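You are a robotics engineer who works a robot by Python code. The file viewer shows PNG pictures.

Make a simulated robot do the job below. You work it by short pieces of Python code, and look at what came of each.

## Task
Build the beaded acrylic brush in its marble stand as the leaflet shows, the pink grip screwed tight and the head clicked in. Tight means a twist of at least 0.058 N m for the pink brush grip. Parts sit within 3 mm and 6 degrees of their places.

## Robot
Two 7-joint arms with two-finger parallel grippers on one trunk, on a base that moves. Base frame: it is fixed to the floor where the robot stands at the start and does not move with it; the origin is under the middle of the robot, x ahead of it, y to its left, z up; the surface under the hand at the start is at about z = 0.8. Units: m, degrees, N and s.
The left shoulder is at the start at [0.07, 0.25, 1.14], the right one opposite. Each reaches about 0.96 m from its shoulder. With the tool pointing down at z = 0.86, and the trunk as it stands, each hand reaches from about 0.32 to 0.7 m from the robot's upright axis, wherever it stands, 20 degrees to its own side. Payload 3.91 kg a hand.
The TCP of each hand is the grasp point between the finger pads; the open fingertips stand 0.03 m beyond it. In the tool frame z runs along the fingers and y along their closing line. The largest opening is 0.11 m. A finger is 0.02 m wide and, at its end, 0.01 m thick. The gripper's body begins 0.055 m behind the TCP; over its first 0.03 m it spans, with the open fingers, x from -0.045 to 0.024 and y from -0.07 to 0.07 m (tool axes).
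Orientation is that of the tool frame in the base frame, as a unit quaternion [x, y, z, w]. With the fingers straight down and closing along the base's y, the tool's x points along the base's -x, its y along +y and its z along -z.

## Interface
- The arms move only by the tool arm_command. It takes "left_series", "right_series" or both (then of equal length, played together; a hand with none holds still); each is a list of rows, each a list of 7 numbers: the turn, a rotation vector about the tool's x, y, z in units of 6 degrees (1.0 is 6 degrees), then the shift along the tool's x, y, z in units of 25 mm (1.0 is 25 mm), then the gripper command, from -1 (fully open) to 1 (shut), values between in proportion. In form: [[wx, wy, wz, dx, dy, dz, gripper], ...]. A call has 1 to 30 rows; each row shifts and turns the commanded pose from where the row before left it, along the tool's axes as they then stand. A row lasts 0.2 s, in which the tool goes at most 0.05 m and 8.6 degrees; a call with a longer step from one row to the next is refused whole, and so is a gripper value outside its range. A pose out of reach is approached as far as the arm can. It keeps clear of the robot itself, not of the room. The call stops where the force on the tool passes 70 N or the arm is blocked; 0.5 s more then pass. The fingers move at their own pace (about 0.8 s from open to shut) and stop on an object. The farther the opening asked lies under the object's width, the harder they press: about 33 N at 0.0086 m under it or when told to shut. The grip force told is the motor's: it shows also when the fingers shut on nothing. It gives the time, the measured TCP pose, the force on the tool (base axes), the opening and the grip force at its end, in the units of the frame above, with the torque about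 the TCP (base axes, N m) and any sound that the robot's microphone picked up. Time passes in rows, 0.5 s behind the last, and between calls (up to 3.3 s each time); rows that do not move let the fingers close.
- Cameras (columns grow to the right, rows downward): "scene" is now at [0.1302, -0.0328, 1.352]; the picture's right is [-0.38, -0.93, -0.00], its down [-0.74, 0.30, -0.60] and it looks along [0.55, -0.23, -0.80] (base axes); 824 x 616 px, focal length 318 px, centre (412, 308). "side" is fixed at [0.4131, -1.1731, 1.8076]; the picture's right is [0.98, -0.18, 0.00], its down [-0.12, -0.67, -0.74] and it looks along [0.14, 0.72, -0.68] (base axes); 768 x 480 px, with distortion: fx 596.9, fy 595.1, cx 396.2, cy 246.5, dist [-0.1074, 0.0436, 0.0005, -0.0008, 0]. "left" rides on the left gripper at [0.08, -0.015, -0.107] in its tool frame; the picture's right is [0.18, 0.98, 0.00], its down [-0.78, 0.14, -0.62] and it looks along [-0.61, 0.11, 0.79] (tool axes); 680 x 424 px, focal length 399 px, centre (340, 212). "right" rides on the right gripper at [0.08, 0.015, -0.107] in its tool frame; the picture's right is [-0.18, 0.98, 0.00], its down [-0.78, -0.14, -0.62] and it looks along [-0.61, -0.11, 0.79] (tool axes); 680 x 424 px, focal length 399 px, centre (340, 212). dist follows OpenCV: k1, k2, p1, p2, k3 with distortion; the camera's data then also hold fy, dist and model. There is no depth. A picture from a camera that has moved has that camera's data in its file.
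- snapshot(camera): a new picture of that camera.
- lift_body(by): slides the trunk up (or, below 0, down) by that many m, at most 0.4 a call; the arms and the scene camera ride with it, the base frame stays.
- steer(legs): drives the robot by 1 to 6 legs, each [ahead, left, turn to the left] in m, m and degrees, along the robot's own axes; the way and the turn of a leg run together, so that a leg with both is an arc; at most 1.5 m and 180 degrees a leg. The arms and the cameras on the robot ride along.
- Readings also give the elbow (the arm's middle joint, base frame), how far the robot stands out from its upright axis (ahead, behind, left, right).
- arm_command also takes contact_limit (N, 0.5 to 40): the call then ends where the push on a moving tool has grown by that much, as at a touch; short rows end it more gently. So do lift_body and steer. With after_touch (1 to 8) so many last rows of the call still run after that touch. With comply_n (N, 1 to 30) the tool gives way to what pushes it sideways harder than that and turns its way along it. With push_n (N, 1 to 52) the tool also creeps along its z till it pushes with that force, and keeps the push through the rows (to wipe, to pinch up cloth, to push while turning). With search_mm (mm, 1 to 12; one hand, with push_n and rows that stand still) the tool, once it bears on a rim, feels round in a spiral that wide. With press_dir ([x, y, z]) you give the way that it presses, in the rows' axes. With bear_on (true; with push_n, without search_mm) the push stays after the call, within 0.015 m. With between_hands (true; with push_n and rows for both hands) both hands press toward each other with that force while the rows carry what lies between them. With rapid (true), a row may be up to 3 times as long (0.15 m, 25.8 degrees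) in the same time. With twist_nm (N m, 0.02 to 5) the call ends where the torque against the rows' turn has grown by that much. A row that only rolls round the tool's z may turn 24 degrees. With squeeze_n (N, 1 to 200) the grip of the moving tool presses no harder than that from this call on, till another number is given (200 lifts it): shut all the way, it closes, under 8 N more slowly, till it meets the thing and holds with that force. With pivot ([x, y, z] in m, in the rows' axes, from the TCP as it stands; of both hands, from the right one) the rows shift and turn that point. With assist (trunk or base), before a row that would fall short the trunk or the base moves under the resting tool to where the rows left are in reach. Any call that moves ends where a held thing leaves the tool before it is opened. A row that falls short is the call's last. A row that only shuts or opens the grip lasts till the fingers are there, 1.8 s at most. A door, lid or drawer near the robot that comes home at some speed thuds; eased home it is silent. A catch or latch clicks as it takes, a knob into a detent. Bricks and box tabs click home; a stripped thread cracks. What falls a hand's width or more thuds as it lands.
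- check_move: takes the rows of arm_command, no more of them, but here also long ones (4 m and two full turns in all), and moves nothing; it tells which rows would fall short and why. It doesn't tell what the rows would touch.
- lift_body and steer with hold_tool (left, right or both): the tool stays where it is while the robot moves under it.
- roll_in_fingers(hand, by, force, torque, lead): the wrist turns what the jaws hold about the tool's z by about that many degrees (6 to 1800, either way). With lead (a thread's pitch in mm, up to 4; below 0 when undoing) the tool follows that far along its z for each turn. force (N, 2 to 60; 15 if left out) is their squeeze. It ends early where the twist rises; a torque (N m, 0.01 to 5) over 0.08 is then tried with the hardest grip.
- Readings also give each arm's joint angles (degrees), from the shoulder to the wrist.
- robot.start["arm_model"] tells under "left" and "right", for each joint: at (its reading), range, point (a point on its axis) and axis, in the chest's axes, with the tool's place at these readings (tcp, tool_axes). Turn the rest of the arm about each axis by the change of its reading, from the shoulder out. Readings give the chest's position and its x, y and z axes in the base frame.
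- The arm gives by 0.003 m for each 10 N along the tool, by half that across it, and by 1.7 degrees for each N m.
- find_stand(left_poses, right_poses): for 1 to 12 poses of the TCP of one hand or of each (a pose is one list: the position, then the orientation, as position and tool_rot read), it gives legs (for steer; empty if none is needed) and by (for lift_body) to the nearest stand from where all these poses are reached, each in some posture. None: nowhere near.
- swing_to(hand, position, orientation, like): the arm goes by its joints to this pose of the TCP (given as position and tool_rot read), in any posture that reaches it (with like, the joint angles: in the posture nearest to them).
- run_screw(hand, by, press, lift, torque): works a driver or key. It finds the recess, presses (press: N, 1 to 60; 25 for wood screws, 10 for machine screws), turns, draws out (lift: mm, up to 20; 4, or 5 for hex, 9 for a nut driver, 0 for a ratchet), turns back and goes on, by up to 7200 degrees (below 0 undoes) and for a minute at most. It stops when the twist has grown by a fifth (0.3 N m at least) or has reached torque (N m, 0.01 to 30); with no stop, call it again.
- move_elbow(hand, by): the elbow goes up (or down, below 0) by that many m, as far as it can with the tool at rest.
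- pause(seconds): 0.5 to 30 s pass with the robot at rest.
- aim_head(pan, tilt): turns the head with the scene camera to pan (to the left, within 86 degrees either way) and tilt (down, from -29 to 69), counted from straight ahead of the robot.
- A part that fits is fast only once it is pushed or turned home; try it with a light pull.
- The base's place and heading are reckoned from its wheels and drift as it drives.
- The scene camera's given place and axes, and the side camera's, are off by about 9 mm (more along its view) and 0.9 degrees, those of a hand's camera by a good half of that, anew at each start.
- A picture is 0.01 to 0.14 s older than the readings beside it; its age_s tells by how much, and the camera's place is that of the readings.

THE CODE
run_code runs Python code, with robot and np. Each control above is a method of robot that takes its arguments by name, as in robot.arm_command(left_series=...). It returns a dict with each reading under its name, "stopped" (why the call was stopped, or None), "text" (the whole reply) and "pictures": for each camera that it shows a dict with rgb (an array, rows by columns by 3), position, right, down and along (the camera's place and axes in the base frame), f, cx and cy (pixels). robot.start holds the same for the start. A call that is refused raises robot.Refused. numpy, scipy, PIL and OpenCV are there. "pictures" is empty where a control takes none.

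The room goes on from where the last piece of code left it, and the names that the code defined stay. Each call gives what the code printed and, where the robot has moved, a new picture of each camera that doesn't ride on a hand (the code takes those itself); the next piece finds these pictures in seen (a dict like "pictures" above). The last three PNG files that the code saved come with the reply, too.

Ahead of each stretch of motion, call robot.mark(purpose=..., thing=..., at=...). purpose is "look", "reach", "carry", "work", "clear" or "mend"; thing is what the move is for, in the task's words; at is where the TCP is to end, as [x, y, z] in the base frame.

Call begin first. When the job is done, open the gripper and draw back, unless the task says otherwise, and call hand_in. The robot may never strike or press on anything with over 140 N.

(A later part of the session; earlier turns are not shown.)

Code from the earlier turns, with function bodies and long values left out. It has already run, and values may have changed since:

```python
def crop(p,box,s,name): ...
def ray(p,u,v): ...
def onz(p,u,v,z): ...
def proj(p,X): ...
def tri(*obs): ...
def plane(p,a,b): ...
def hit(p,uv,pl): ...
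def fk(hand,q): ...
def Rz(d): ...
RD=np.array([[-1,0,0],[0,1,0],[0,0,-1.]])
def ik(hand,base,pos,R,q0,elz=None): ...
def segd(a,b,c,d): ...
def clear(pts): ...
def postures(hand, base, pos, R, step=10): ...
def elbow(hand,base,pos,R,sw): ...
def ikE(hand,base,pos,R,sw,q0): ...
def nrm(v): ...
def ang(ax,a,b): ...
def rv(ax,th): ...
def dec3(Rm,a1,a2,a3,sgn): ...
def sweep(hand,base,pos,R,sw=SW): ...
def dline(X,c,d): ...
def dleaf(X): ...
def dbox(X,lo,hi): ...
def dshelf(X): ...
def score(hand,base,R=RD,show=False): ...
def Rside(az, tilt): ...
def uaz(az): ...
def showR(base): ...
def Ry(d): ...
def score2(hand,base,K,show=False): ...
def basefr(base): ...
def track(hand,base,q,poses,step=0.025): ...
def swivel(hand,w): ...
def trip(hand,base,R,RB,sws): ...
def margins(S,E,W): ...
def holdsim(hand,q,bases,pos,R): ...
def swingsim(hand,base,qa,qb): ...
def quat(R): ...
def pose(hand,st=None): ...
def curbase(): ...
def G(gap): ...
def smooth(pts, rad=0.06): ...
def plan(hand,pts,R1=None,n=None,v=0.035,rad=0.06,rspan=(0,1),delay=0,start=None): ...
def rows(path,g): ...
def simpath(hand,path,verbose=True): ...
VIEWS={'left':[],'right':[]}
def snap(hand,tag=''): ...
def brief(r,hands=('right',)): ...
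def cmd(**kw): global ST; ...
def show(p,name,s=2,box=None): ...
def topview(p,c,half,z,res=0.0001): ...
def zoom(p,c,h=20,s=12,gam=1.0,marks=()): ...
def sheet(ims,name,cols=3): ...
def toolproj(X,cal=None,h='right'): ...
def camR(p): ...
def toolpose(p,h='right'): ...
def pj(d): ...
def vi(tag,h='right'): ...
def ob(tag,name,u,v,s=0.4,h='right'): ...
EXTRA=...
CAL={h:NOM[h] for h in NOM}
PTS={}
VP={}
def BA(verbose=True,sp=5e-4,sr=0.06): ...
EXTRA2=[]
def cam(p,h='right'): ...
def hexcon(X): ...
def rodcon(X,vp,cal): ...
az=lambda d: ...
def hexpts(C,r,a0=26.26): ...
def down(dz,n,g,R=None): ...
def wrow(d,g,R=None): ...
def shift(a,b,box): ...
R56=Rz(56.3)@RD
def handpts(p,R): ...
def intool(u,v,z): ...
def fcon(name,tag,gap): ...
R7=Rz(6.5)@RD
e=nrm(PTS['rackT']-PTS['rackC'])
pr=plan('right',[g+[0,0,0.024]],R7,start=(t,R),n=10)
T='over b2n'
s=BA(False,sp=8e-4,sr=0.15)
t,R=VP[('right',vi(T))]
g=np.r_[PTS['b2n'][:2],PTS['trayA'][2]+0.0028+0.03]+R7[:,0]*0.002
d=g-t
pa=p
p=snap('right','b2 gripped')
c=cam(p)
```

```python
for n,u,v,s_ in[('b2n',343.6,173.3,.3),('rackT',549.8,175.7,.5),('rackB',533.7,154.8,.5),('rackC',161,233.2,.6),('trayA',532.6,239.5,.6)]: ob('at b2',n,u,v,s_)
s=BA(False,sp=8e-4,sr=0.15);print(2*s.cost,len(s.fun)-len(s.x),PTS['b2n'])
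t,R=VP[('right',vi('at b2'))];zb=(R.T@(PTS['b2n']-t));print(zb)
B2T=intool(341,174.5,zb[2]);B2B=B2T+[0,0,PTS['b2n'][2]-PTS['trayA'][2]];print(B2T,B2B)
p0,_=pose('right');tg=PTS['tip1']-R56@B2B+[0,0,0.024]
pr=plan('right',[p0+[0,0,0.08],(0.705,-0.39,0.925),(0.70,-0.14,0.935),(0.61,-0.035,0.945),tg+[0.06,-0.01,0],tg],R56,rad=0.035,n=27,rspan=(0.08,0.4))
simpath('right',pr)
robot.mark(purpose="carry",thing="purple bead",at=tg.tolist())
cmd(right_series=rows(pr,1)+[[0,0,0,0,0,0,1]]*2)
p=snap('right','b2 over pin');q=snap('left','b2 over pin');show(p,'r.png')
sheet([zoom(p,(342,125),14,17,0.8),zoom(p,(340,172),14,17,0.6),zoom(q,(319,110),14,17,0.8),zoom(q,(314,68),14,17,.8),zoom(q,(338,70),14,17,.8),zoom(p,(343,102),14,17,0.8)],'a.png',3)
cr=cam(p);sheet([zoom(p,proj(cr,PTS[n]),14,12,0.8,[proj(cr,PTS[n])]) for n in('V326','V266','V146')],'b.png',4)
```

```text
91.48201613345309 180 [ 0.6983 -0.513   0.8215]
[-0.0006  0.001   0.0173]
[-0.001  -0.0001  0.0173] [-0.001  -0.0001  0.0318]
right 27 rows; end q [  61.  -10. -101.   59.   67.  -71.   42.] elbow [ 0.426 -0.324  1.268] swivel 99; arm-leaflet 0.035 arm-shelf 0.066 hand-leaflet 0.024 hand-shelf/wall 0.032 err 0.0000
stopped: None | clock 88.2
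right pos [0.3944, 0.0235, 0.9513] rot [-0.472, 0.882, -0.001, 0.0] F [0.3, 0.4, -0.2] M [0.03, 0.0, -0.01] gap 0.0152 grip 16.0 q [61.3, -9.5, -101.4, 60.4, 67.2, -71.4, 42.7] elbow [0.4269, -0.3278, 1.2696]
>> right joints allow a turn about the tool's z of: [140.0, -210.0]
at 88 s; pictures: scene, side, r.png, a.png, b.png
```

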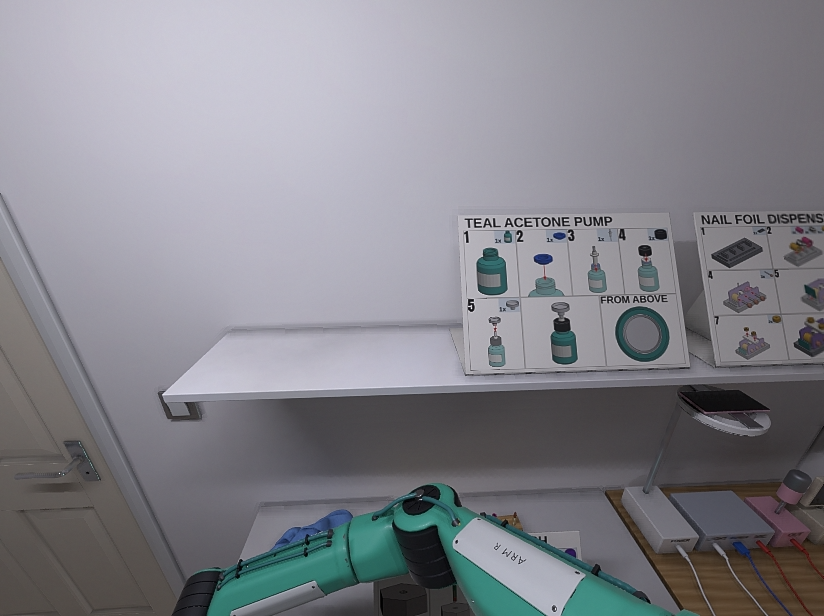

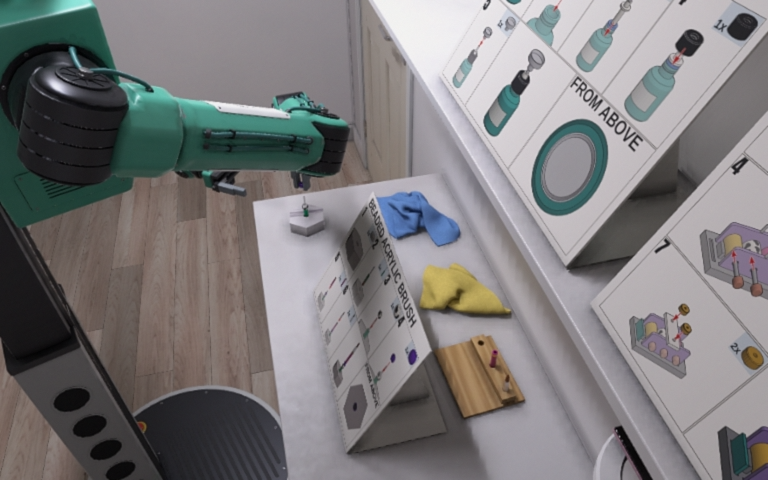

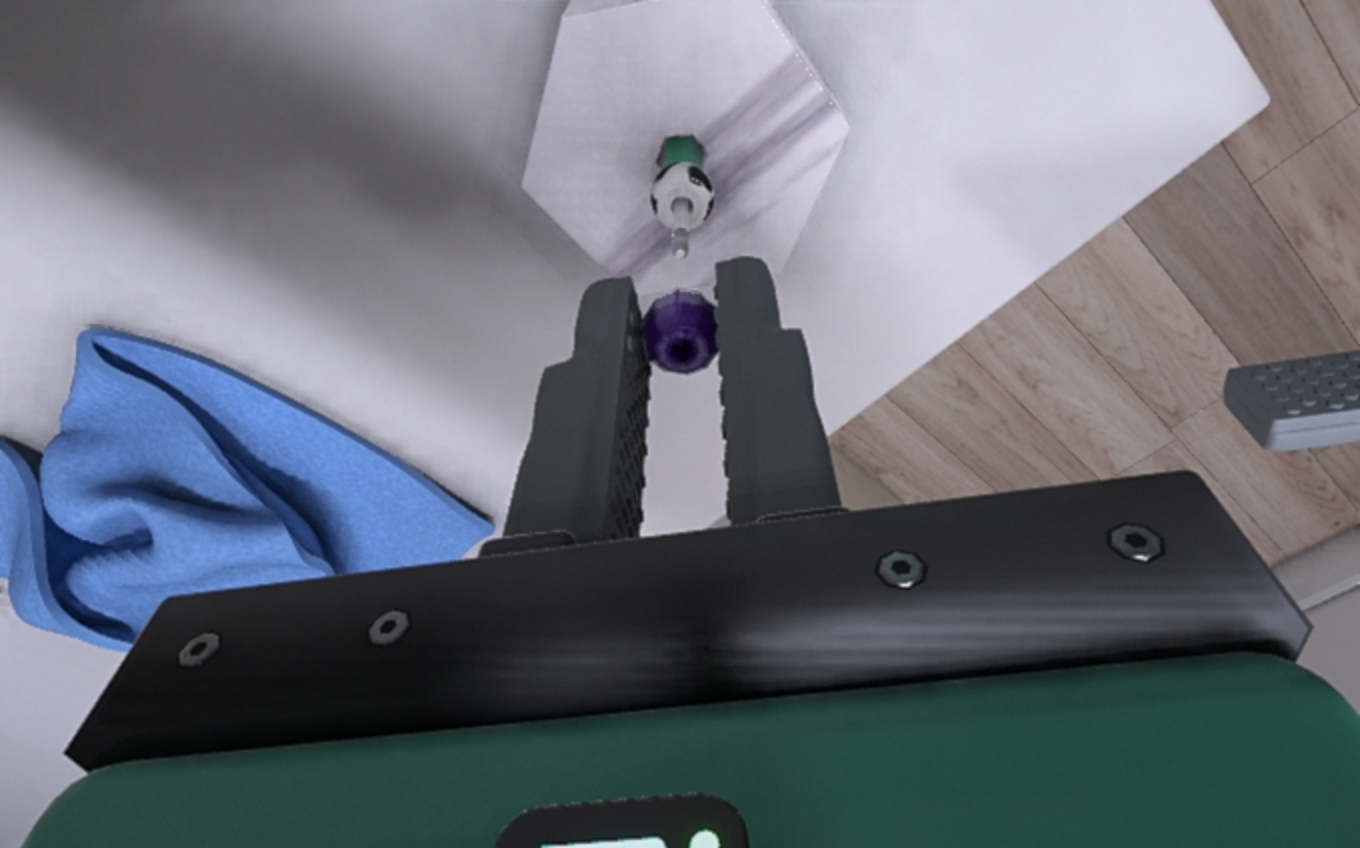

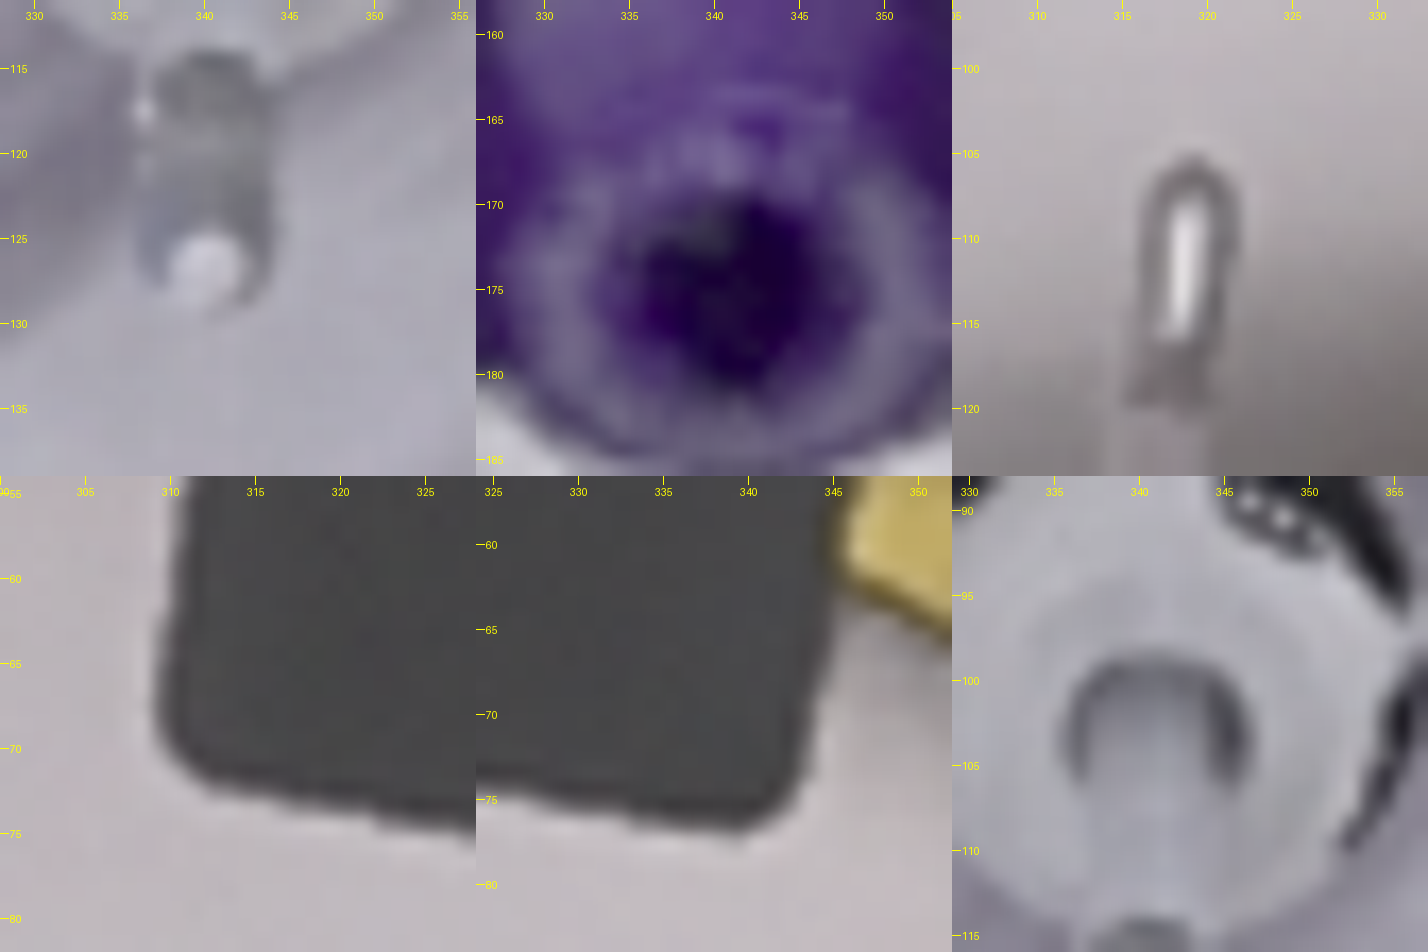

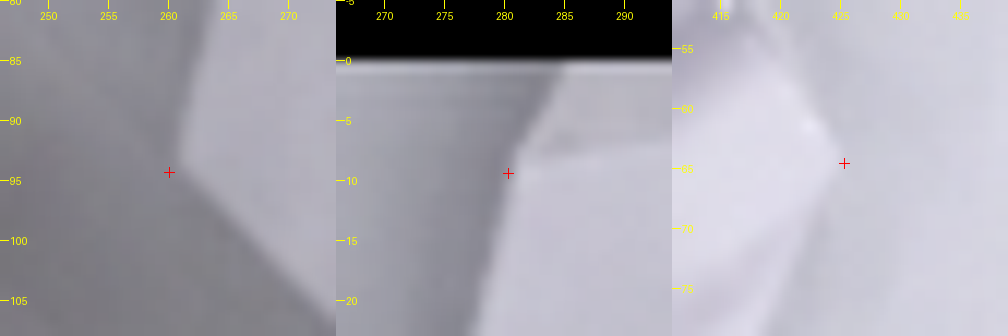

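```python
T='b2 over pin'
for n,u,v,s_ in[('tip1',340.1,127,.3),('V326',260.6,93.6,.4),('V266',281,8.6,.6),('V146',425,64.3,.5)]: ob(T,n,u,v,s_)
def leftobs(T,q,tip=True):
    sh=shift(VIEWS['left'][vi('b1 over pin','left')],q,(240,195,370,260))
    for n,u,v,s_ in[('V86',245.8,191.3,.4),('V146',302.3,222,.4),('V206',363.1,208.8,.3),('V266',361,171.7,.6)]+([('tip1',319,105.7,.3)] if tip else []): ob(T,n,u+sh[0],v+sh[1],s_,'left')
    return sh
print(leftobs(T,q))
ob(T,'f3',325.5,75,.3,'left');PTS['f3']=pose('right')[0]+pose('right')[1]@np.array([0,0.016,0.03]);EXTRA2.append(fcon('f3',T,0.0152))
s=BA(False,sp=8e-4,sr=0.15);print(2*s.cost,len(s.fun)-len(s.x))
t,R=VP[('right',vi(T))];print('tool offset',R.T@(PTS['tip1']-t)-B2B)
d=PTS['tip1']-(t+R@B2B)+[0,0,0.0035];print(d)
assert np.abs(d[:2]).max()<0.003
robot.mark(purpose="carry",thing="purple bead",at=(t+d).tolist())
cmd(right_series=[wrow([d[0]*.5,d[1]*.5,d[2]*.3],1),wrow([d[0]*.5,d[1]*.5,d[2]*.4],1),wrow([0,0,d[2]*.2],1),wrow([0,0,d[2]*.1],1),wrow([0,0,0],1)])
p=snap('right','b2 near');q=snap('left','b2 near')
sheet([zoom(p,(342,130),28,12,0.8),zoom(q,(322,110),28,12,0.8)],'a.png',3)
print(toolproj(B2B+[0,0,0.01],CAL['right']))
```

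```text
[ 0.0685 -0.0815]
102.14480365488407 200
tool offset [-0.0001 -0.0006  0.0265]
[ 0.0005 -0.0003 -0.023 ]
stopped: None | clock 89.3
right pos [0.3934, 0.0213, 0.928] rot [-0.472, 0.882, -0.001, 0.0] F [0.8, -0.4, -0.2] M [0.01, 0.03, 0.01] gap 0.0152 grip 15.8 q [59.1, -10.4, -102.0, 56.8, 66.2, -69.5, 41.0] elbow [0.4184, -0.325, 1.2525]
>> right joints allow a turn about the tool's z of: [140.0, -210.0]
[341.1917 143.9074]
at 89 s; pictures: scene, side, a.png
```

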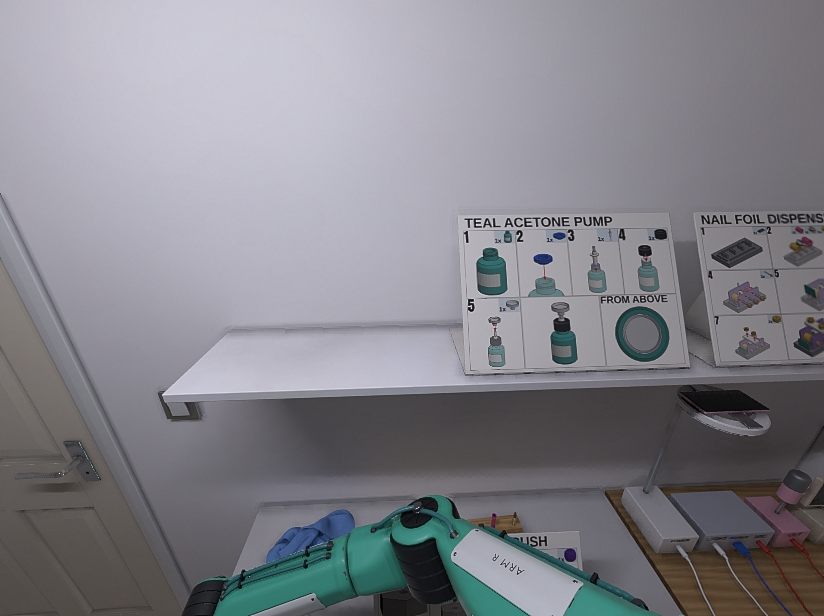

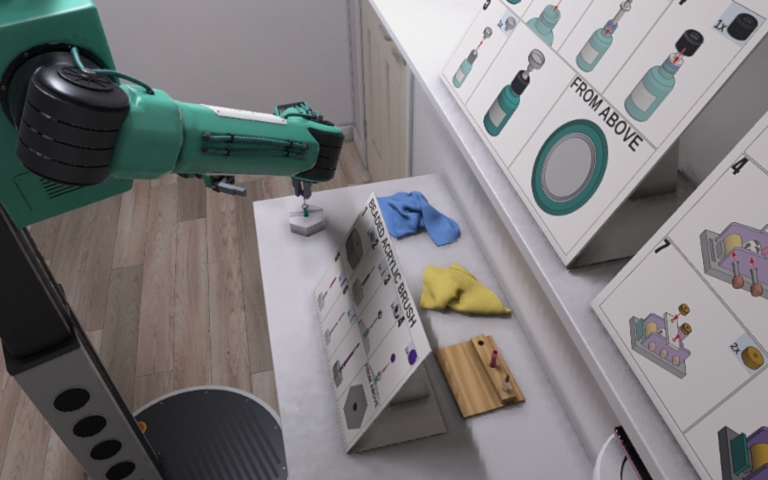

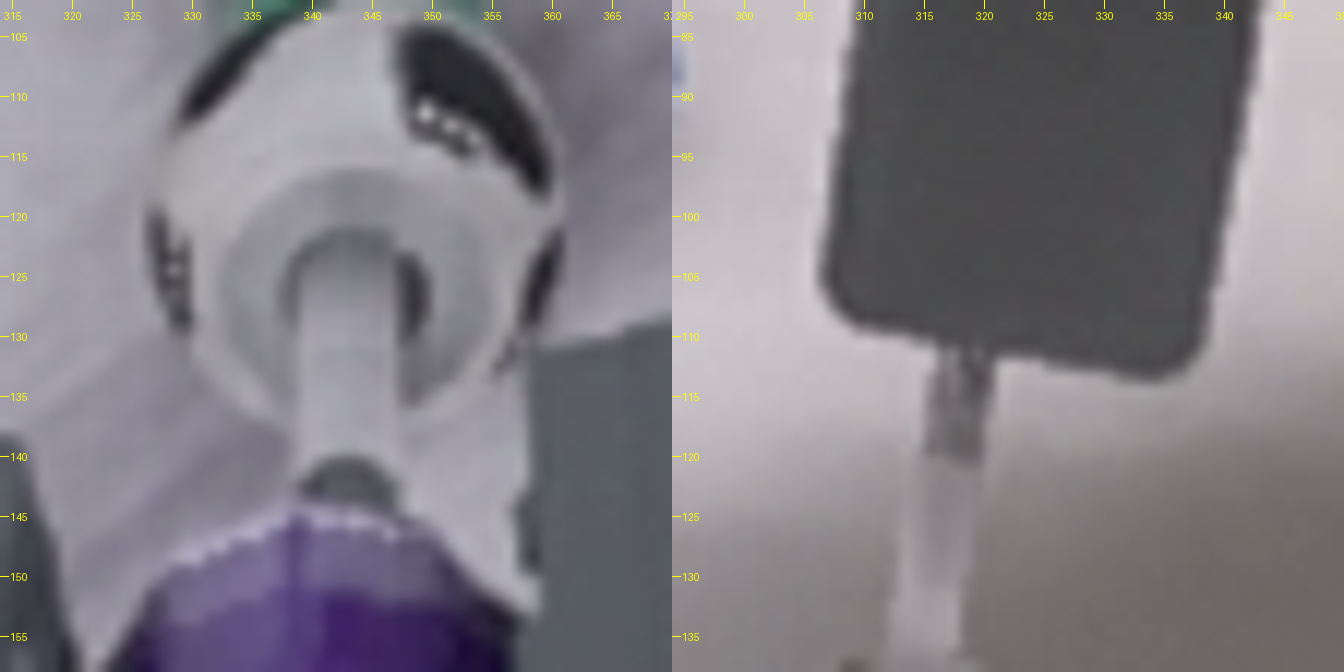

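```python
cmd(right_series=[[0,0,0,-0.0011/0.025,0.0005/0.025,0,1],[0,0,0,0,0,0,1]])
p=snap('right','b2 near2');q=snap('left','b2 near2')
sheet([zoom(p,(342,130),28,12,0.8),zoom(q,(322,110),28,12,0.8)],'a.png',3)
```

```text
stopped: None | clock 89.8
right pos [0.395, 0.0218, 0.9271] rot [-0.472, 0.882, -0.001, 0.0] F [-0.3, -0.1, 0.7] M [0.0, 0.03, 0.03] gap 0.0152 grip 15.7 q [59.1, -10.7, -101.9, 56.3, 66.3, -69.5, 40.7] elbow [0.4172, -0.3233, 1.2527]
>> right joints allow a turn about the tool's z of: [140.0, -210.0]
at 90 s; pictures: scene, side, a.png
```

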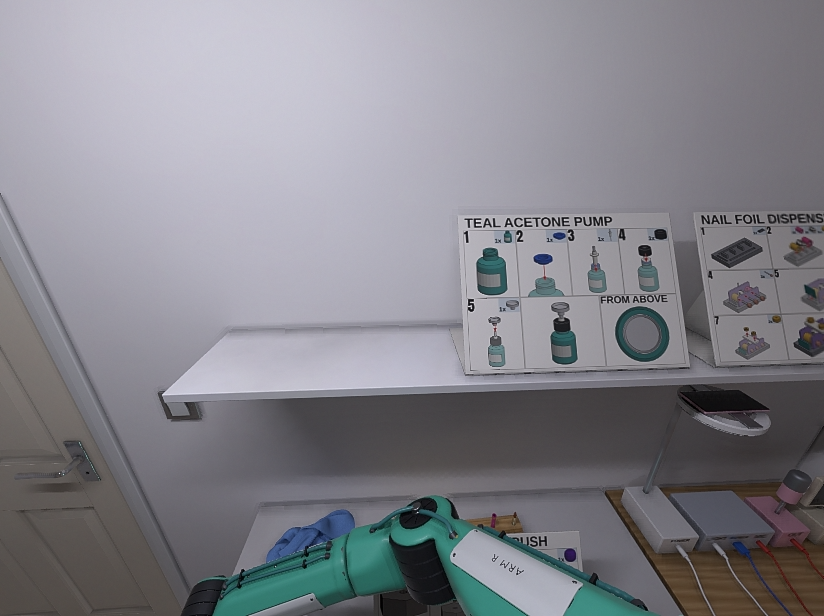

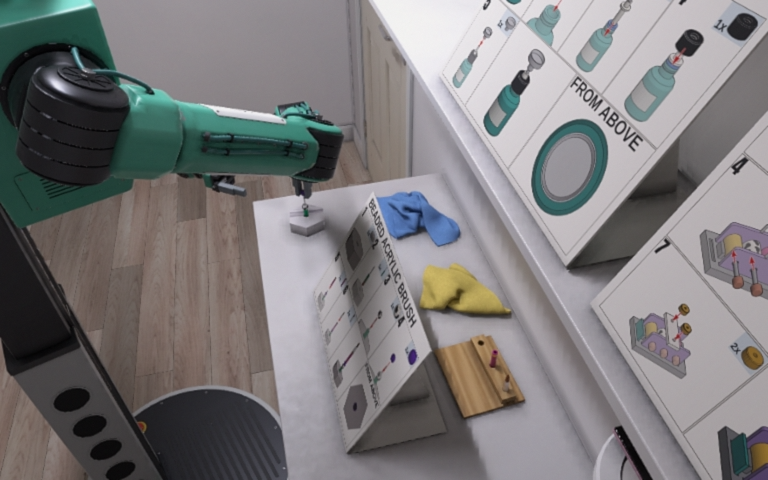

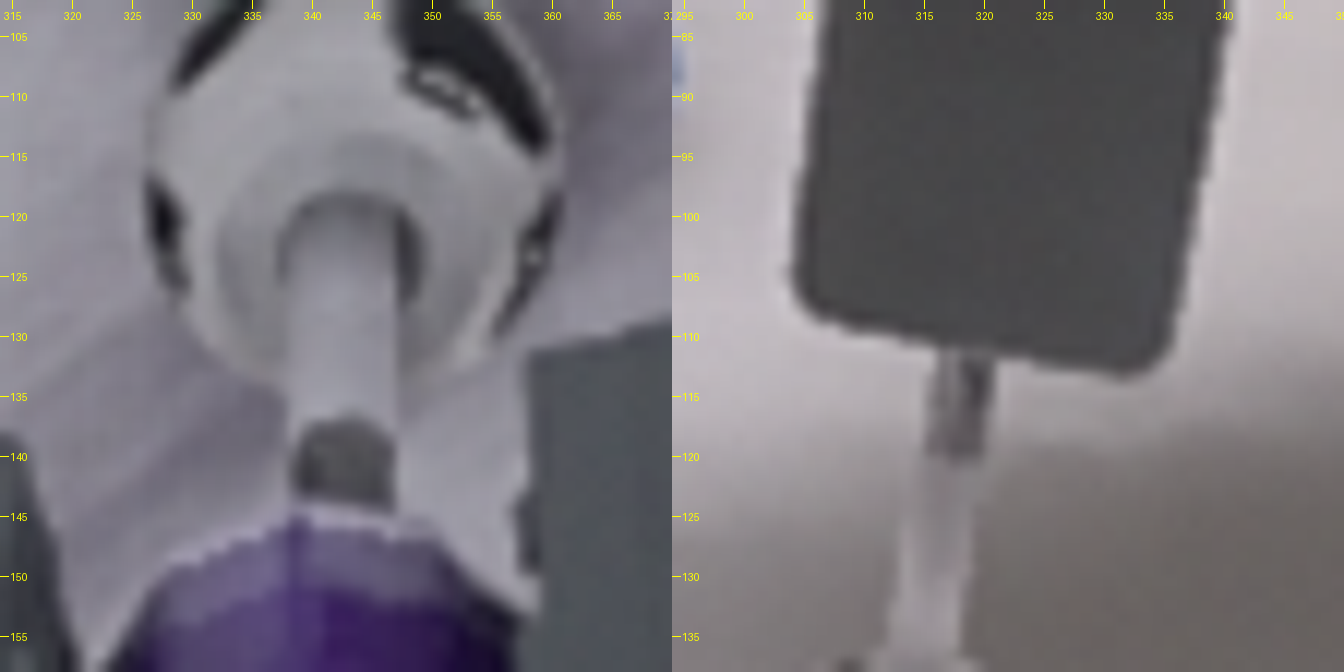

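```python
robot.mark(purpose="carry",thing="purple bead",at=[0.395,0.022,0.899])
cmd(right_series=[[0,0,0,0.0002/0.025,0.0006/0.025,0.0005/0.025,1]]+down(0.006,4,1)+down(0.025,7,1),contact_limit=4)
p=snap('right','b2 down');q=snap('left','b2 down')
sheet([zoom(p,(342,165),55,6,0.7),zoom(q,(315,140),55,6,0.8)],'a.png',3)
```

```text
stopped: None | clock 92.6
right pos [0.3957, 0.0232, 0.8985] rot [-0.472, 0.882, -0.001, 0.0] F [-0.6, -0.5, 2.9] M [-0.02, 0.02, -0.03] gap 0.0152 grip 16.1 q [56.2, -12.5, -102.2, 50.5, 65.4, -67.0, 37.9] elbow [0.3979, -0.3167, 1.2402]
>> right joints allow a turn about the tool's z of: [140.0, -210.0]
at 93 s; pictures: scene, side, a.png
```

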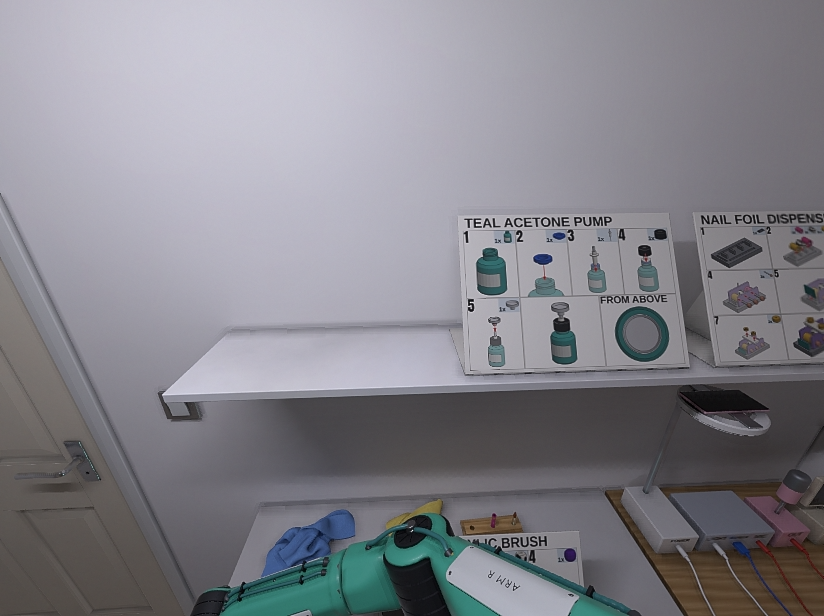

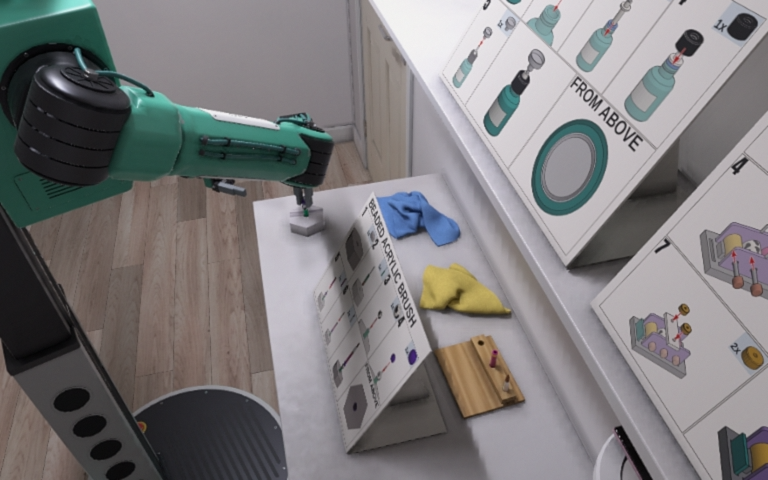

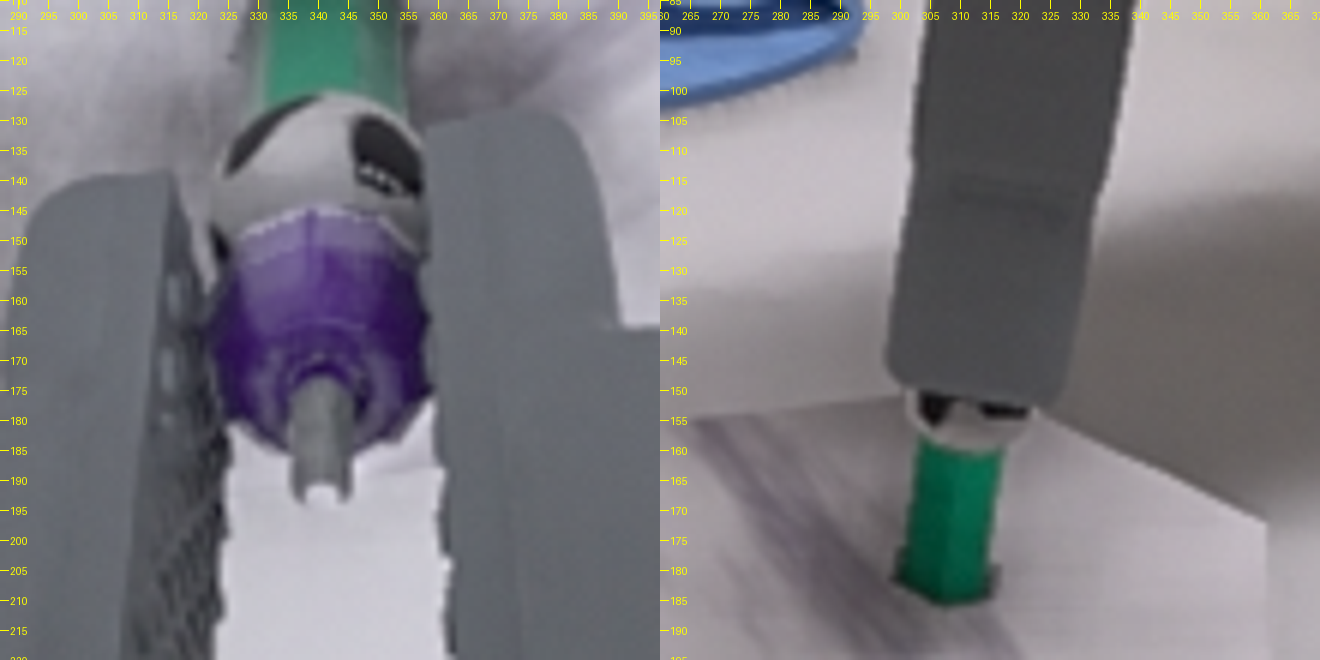

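```python
p0,_=pose('right');pk=PTS['pink0'];print(pk)
pr=plan('right',[np.r_[p0[:2],0.948],(0.61,-0.03,0.94),(0.70,-0.14,0.935),(0.71,-0.40,0.925),(pk[0],pk[1],0.912)],R56,rad=0.035,n=26)
simpath('right',pr)
robot.mark(purpose="clear",thing="purple bead",at=[p0[0],p0[1],0.948])
cmd(right_series=[[0,0,0,0,0,0,G(0.032)]])
robot.mark(purpose="reach",thing="pink brush grip",at=pr[-1][0].tolist())
cmd(right_series=rows(pr,G(0.032))+[[0,0,0,0,0,0,G(0.032)]])
p=snap('right','over pink');show(p,'r.png');q=snap('left','b2 on');show(q,'l.png',5,(240,70,400,260))
c=cam(p);sheet([zoom(p,proj(c,PTS[n]),18,10,0.6,[proj(c,PTS[n])]) for n in('pink0','rackT','rackB','trayA','trayD','head0','trayB','rackC')],'a.png',4)
```

```text
[ 0.7276 -0.512   0.8671]
right 26 rows; end q [ 58.  46. -92.  62.  81. -57. -16.] elbow [ 0.48  -0.699  1.305] swivel 77; arm-leaflet 0.082 arm-shelf 0.067 hand-leaflet 0.042 hand-shelf/wall 0.027 err 0.0000
stopped: None | clock 93.1
right pos [0.3955, 0.0225, 0.8964] rot [-0.473, 0.881, -0.002, -0.002] F [-0.3, 0.5, -0.4] M [0.01, 0.0, 0.0] gap 0.0321 grip 0.1 q [56.1, -12.5, -102.3, 50.6, 65.3, -67.0, 37.9] elbow [0.4029, -0.3219, 1.2429]
>> right joints allow a turn about the tool's z of: [140.0, -210.0]
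stopped: None | clock 99.4
right pos [0.7262, -0.5122, 0.908] rot [-0.473, 0.881, -0.001, -0.001] F [-0.3, 0.4, 0.1] M [-0.04, 0.02, 0.04] gap 0.0321 grip 0.1 q [57.3, 46.4, -91.5, 61.7, 80.9, -57.2, -15.6] elbow [0.4759, -0.6976, 1.3041]
>> right joints allow a turn about the tool's z of: [190.0, -150.0]
at 99 s; pictures: scene, side, r.png, l.png, a.png
```

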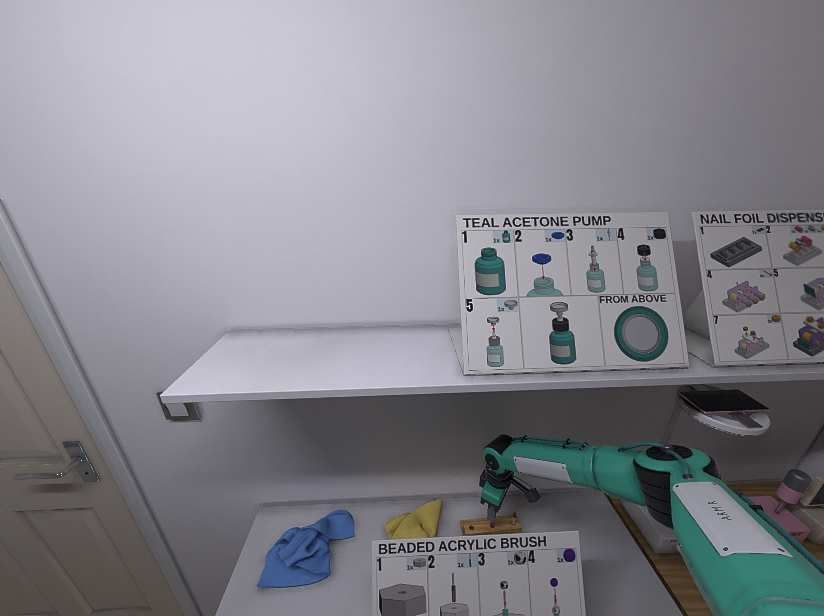

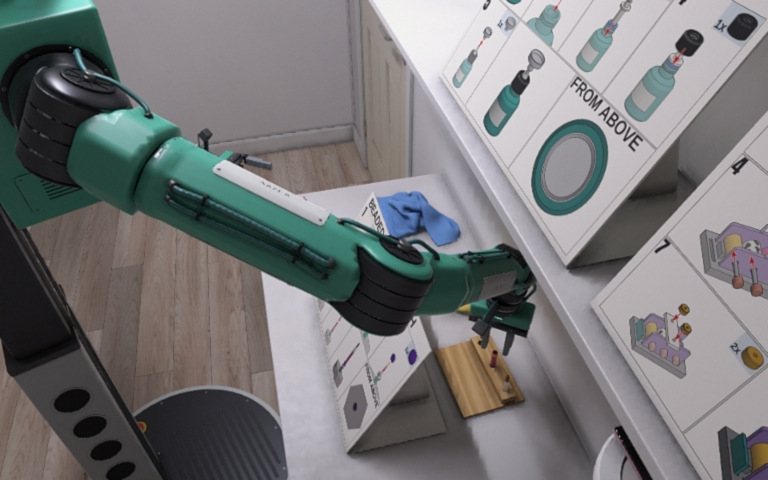

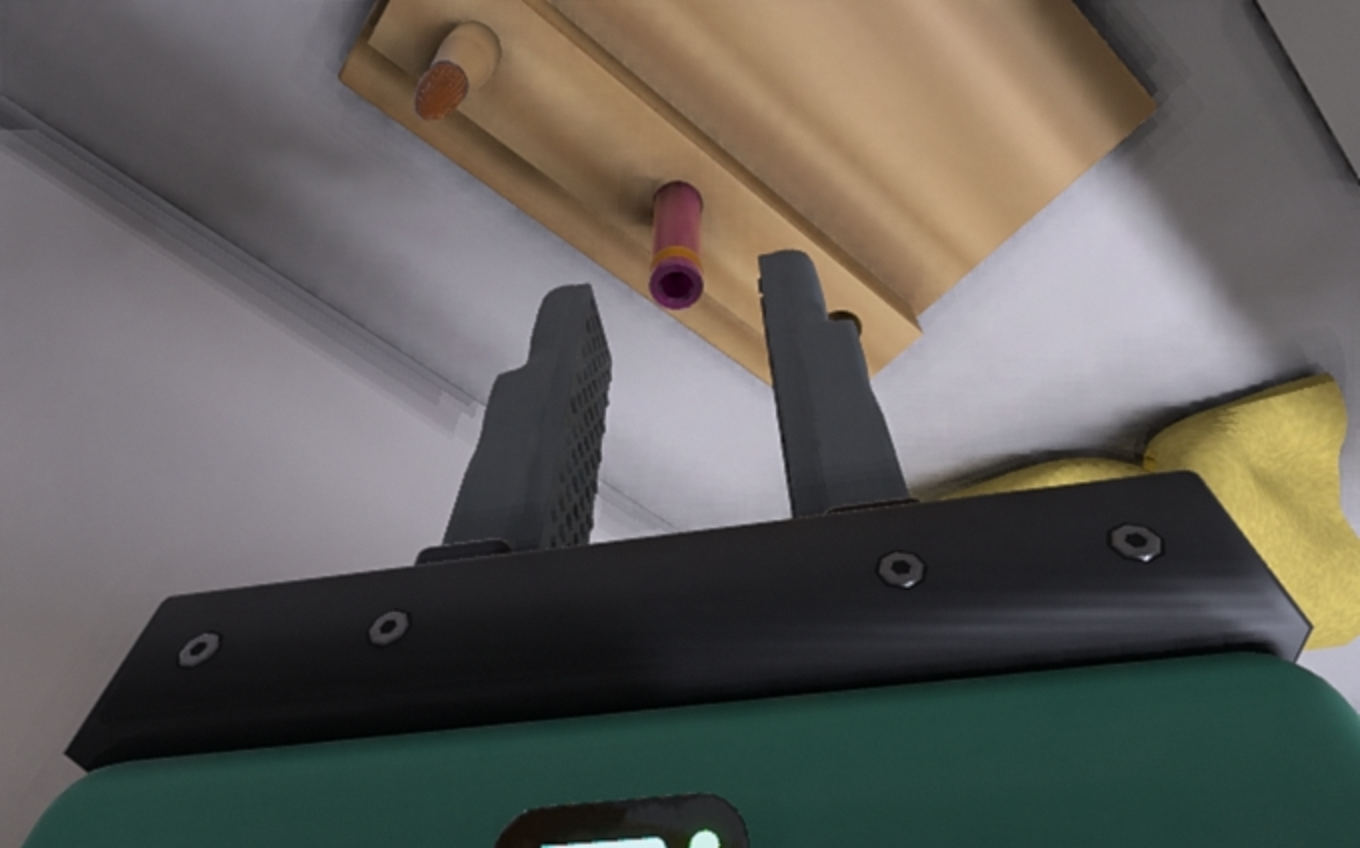

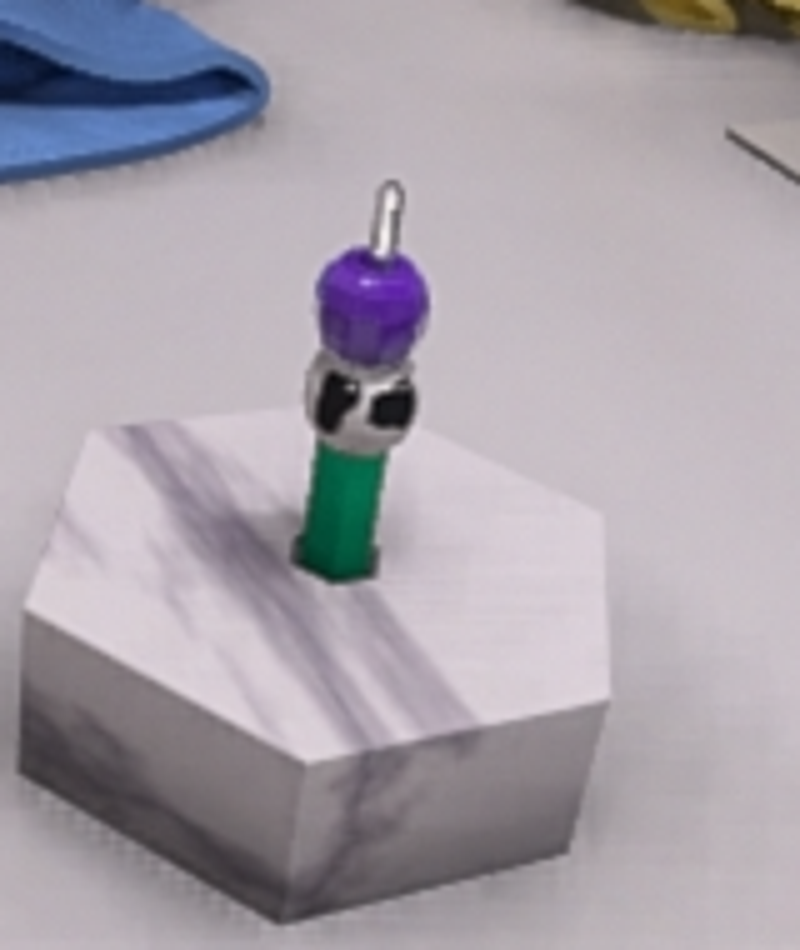

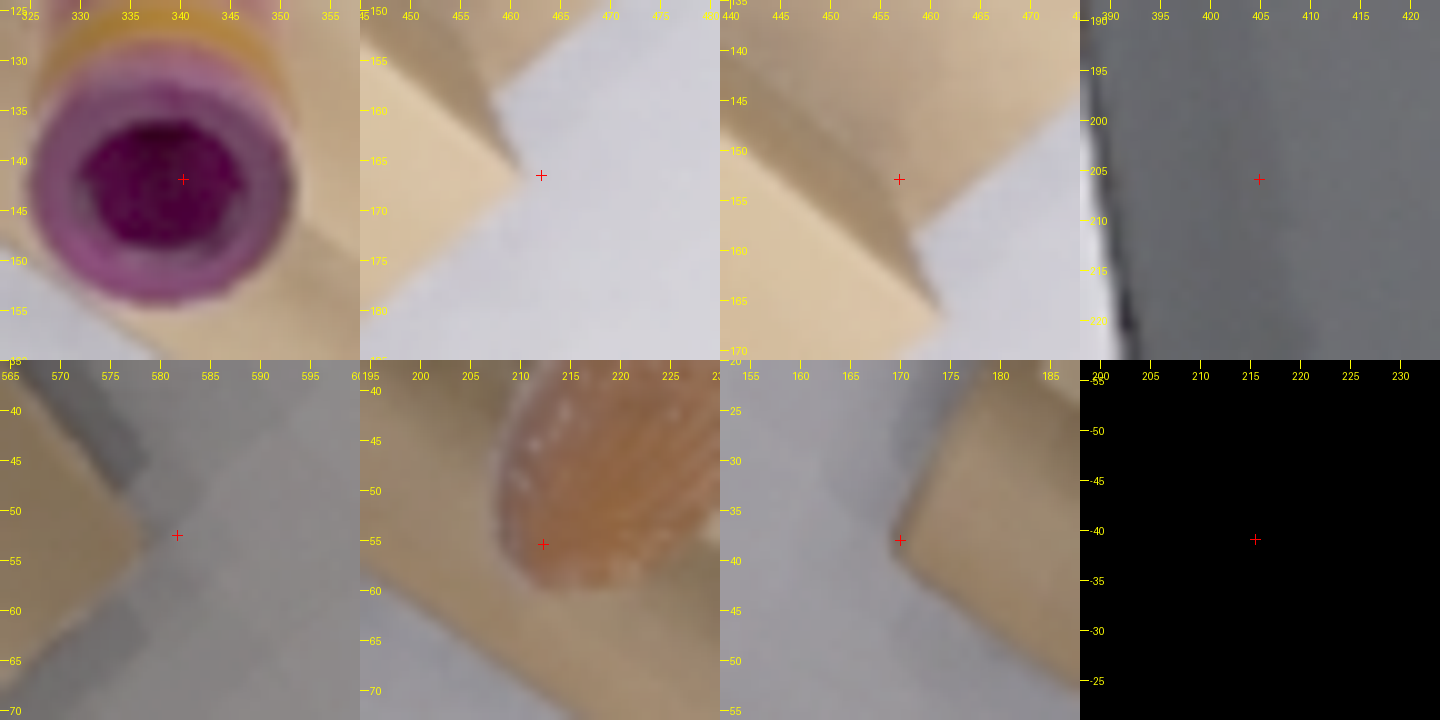

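```python
T='over pink'
for n,u,v,s_ in[('pink0',338.1,143.1,.3),('rackT',461.2,166.6,.5),('trayD',579,53.3,.8),('trayB',169.3,39.3,.6)]: ob(T,n,u,v,s_)
s=BA(False,sp=8e-4,sr=0.15);print(2*s.cost,len(s.fun)-len(s.x),PTS['pink0'],s.x[:6].round(2))
t,R=VP[('right',vi(T))];print(R.T@(PTS['pink0']-t),R[:,2])
g=np.r_[PTS['pink0'][:2],PTS['pink0'][2]+0.003];d=g-t;print(d)
robot.mark(purpose="reach",thing="pink brush grip",at=g.tolist())
cmd(right_series=[wrow([d[0]*.6,d[1]*.6,d[2]*.25],G(0.028)),wrow([d[0]*.4,d[1]*.4,d[2]*.4],G(0.024)),wrow([0,0,d[2]*.25],G(0.02)),wrow([0,0,d[2]*.1],G(0.02)),wrow([0,0,0],G(0.02))])
p=snap('right','at pink');c=cam(p);print(c['t'],g)
sheet([zoom(p,(340,160),60,8,0.6,[(*toolproj([0,0,z],CAL['right']),'cyan') for z in(0.003,0.047)])],'a.png')
sheet([zoom(p,proj(c,PTS[n]),18,10,0.6,[proj(c,PTS[n])]) for n in('pink0','rackT','trayD','trayB','head0','rackC')],'b.png',3)
```

```text
105.79205635959649 208 [ 0.7279 -0.512   0.867 ] [ 1.87  0.18 -6.37  0.32 -0.11 -0.06]
[-0.0004 -0.0013  0.0419] [-0.0012 -0.0015 -1.    ]
[ 0.0012 -0.0005 -0.0389]
stopped: None | clock 100.7
right pos [0.7279, -0.5131, 0.8678] rot [-0.473, 0.881, 0.001, -0.002] F [-0.7, -0.1, -0.2] M [-0.03, 0.02, 0.02] gap 0.02 grip 0.1 q [55.1, 42.5, -92.6, 54.2, 83.3, -54.0, -19.3] elbow [0.4773, -0.6788, 1.2817]
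>> right joints allow a turn about the tool's z of: [190.0, -150.0]
[ 0.7276 -0.5131  0.8704] [ 0.7279 -0.512   0.87  ]
at 101 s; pictures: scene, side, a.png, b.png
```

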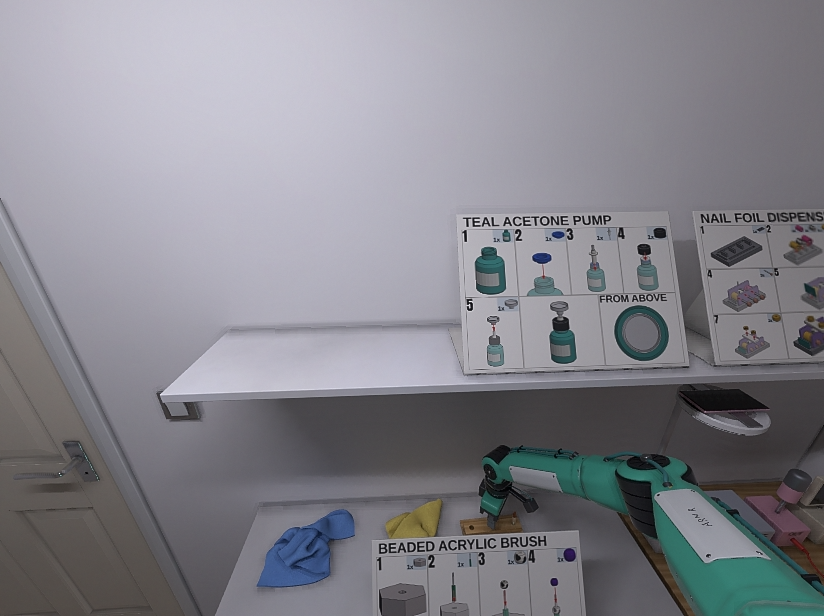

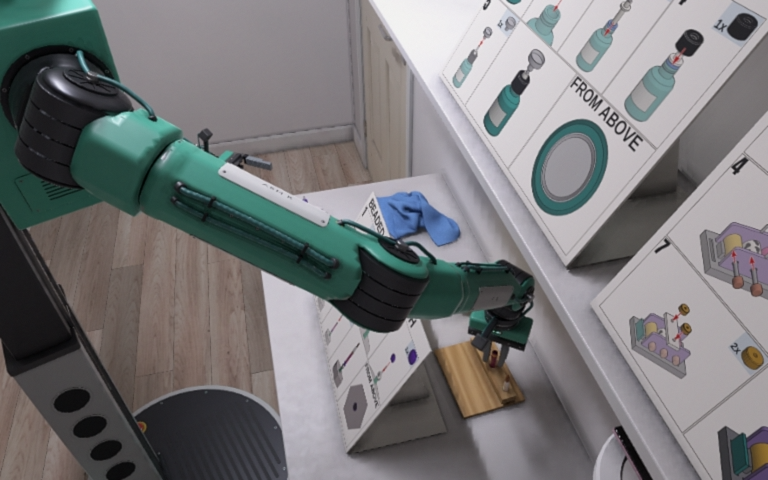

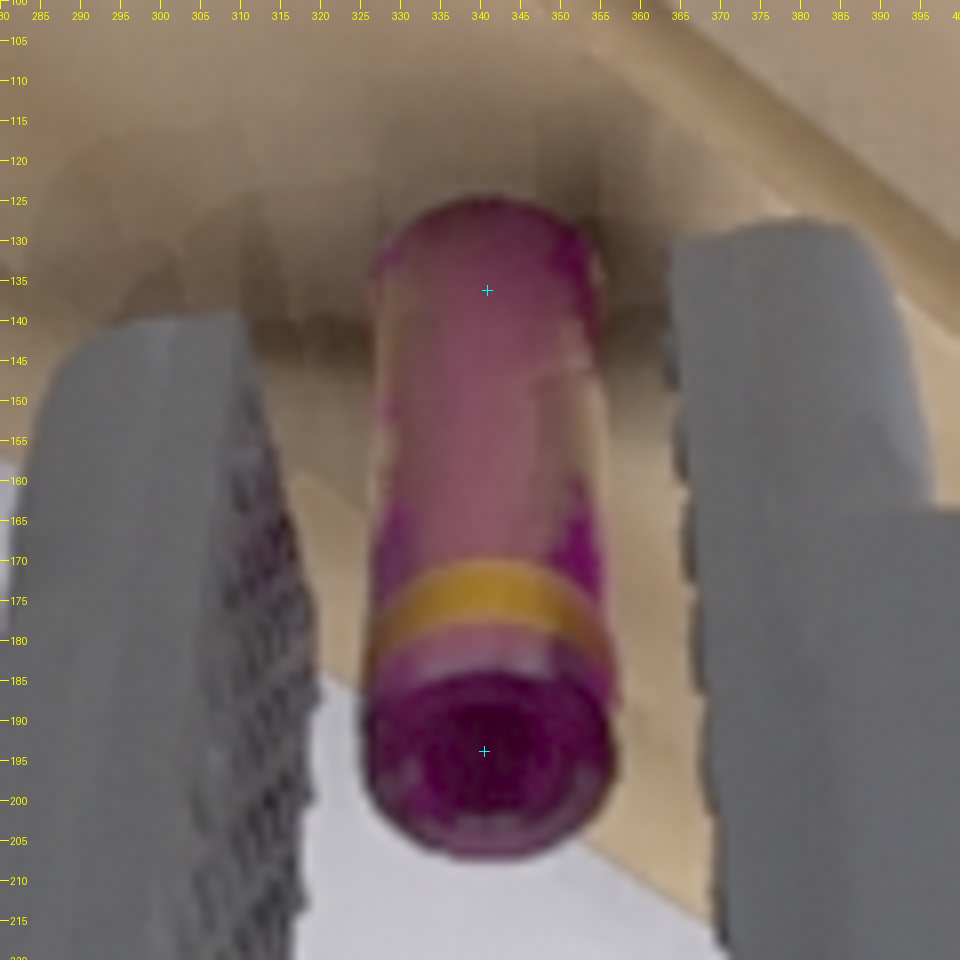

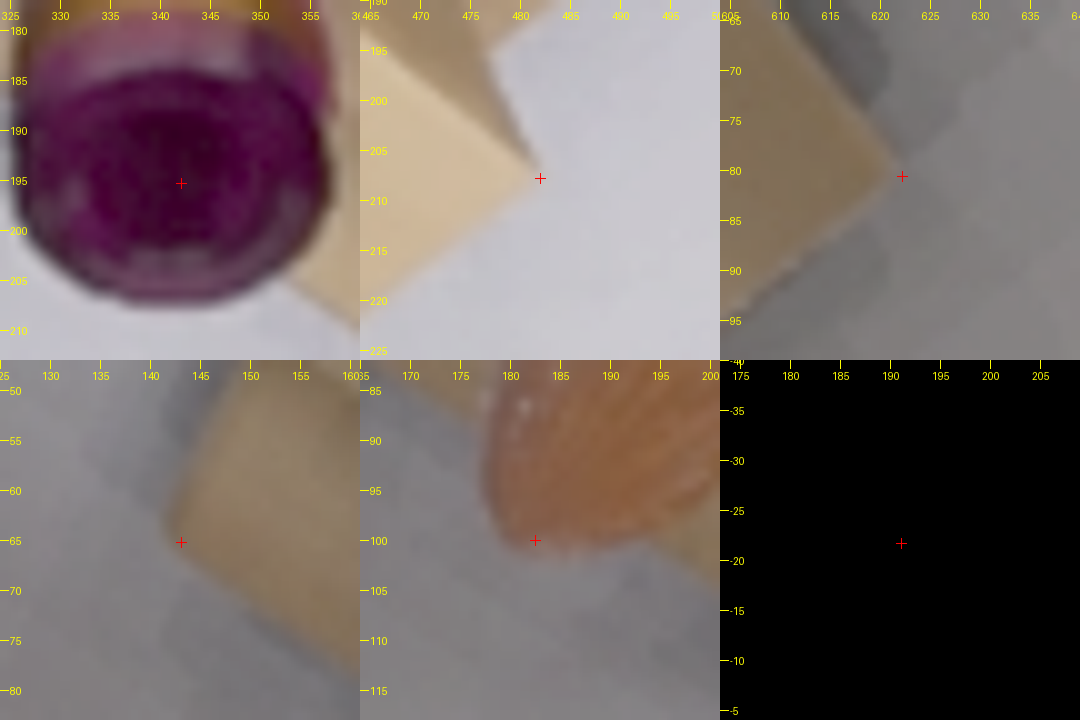

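```python
T='at pink'
for n,u,v,s_ in[('pink0',341.1,195.3,.3),('rackT',482.3,207.8,.5),('trayD',622.3,80.7,.8),('trayB',141.6,64.8,.6)]: ob(T,n,u,v,s_)
s=BA(False,sp=8e-4,sr=0.15);print(2*s.cost,len(s.fun)-len(s.x),PTS['pink0'])
t,R=VP[('right',vi(T))];o=R.T@(PTS['pink0']-t);print(o,R[:,2])
rr=[[0,0,0,o[0]/0.025,o[1]/0.025,0,G(0.02)]] if np.hypot(*o[:2])>4e-4 else []
cmd(right_series=rr+[[0,0,0,0,0,0,1]],squeeze_n=30)
p=snap('right','pink gripped');c=cam(p)
sheet([zoom(p,(340,160),60,8,0.6,[(*toolproj([0,0,z],CAL['right']),'cyan') for z in(o[2],o[2]+0.044)])],'a.png')
```

```text
107.35303255721095 216 [ 0.7279 -0.5121  0.8669]
[-0.0007  0.0001  0.0031] [-0.0038 -0.0025 -1.    ]
stopped: None | clock 101.4
right pos [0.7282, -0.5125, 0.8696] rot [-0.473, 0.881, 0.0, -0.003] F [0.6, 0.2, 0.8] M [-0.02, -0.04, 0.0] gap 0.0113 grip 33.1 q [55.1, 42.2, -92.5, 53.8, 83.4, -54.1, -19.5] elbow [0.4747, -0.674, 1.2812]
>> right joints allow a turn about the tool's z of: [190.0, -150.0]
at 101 s; pictures: scene, side, a.png
```

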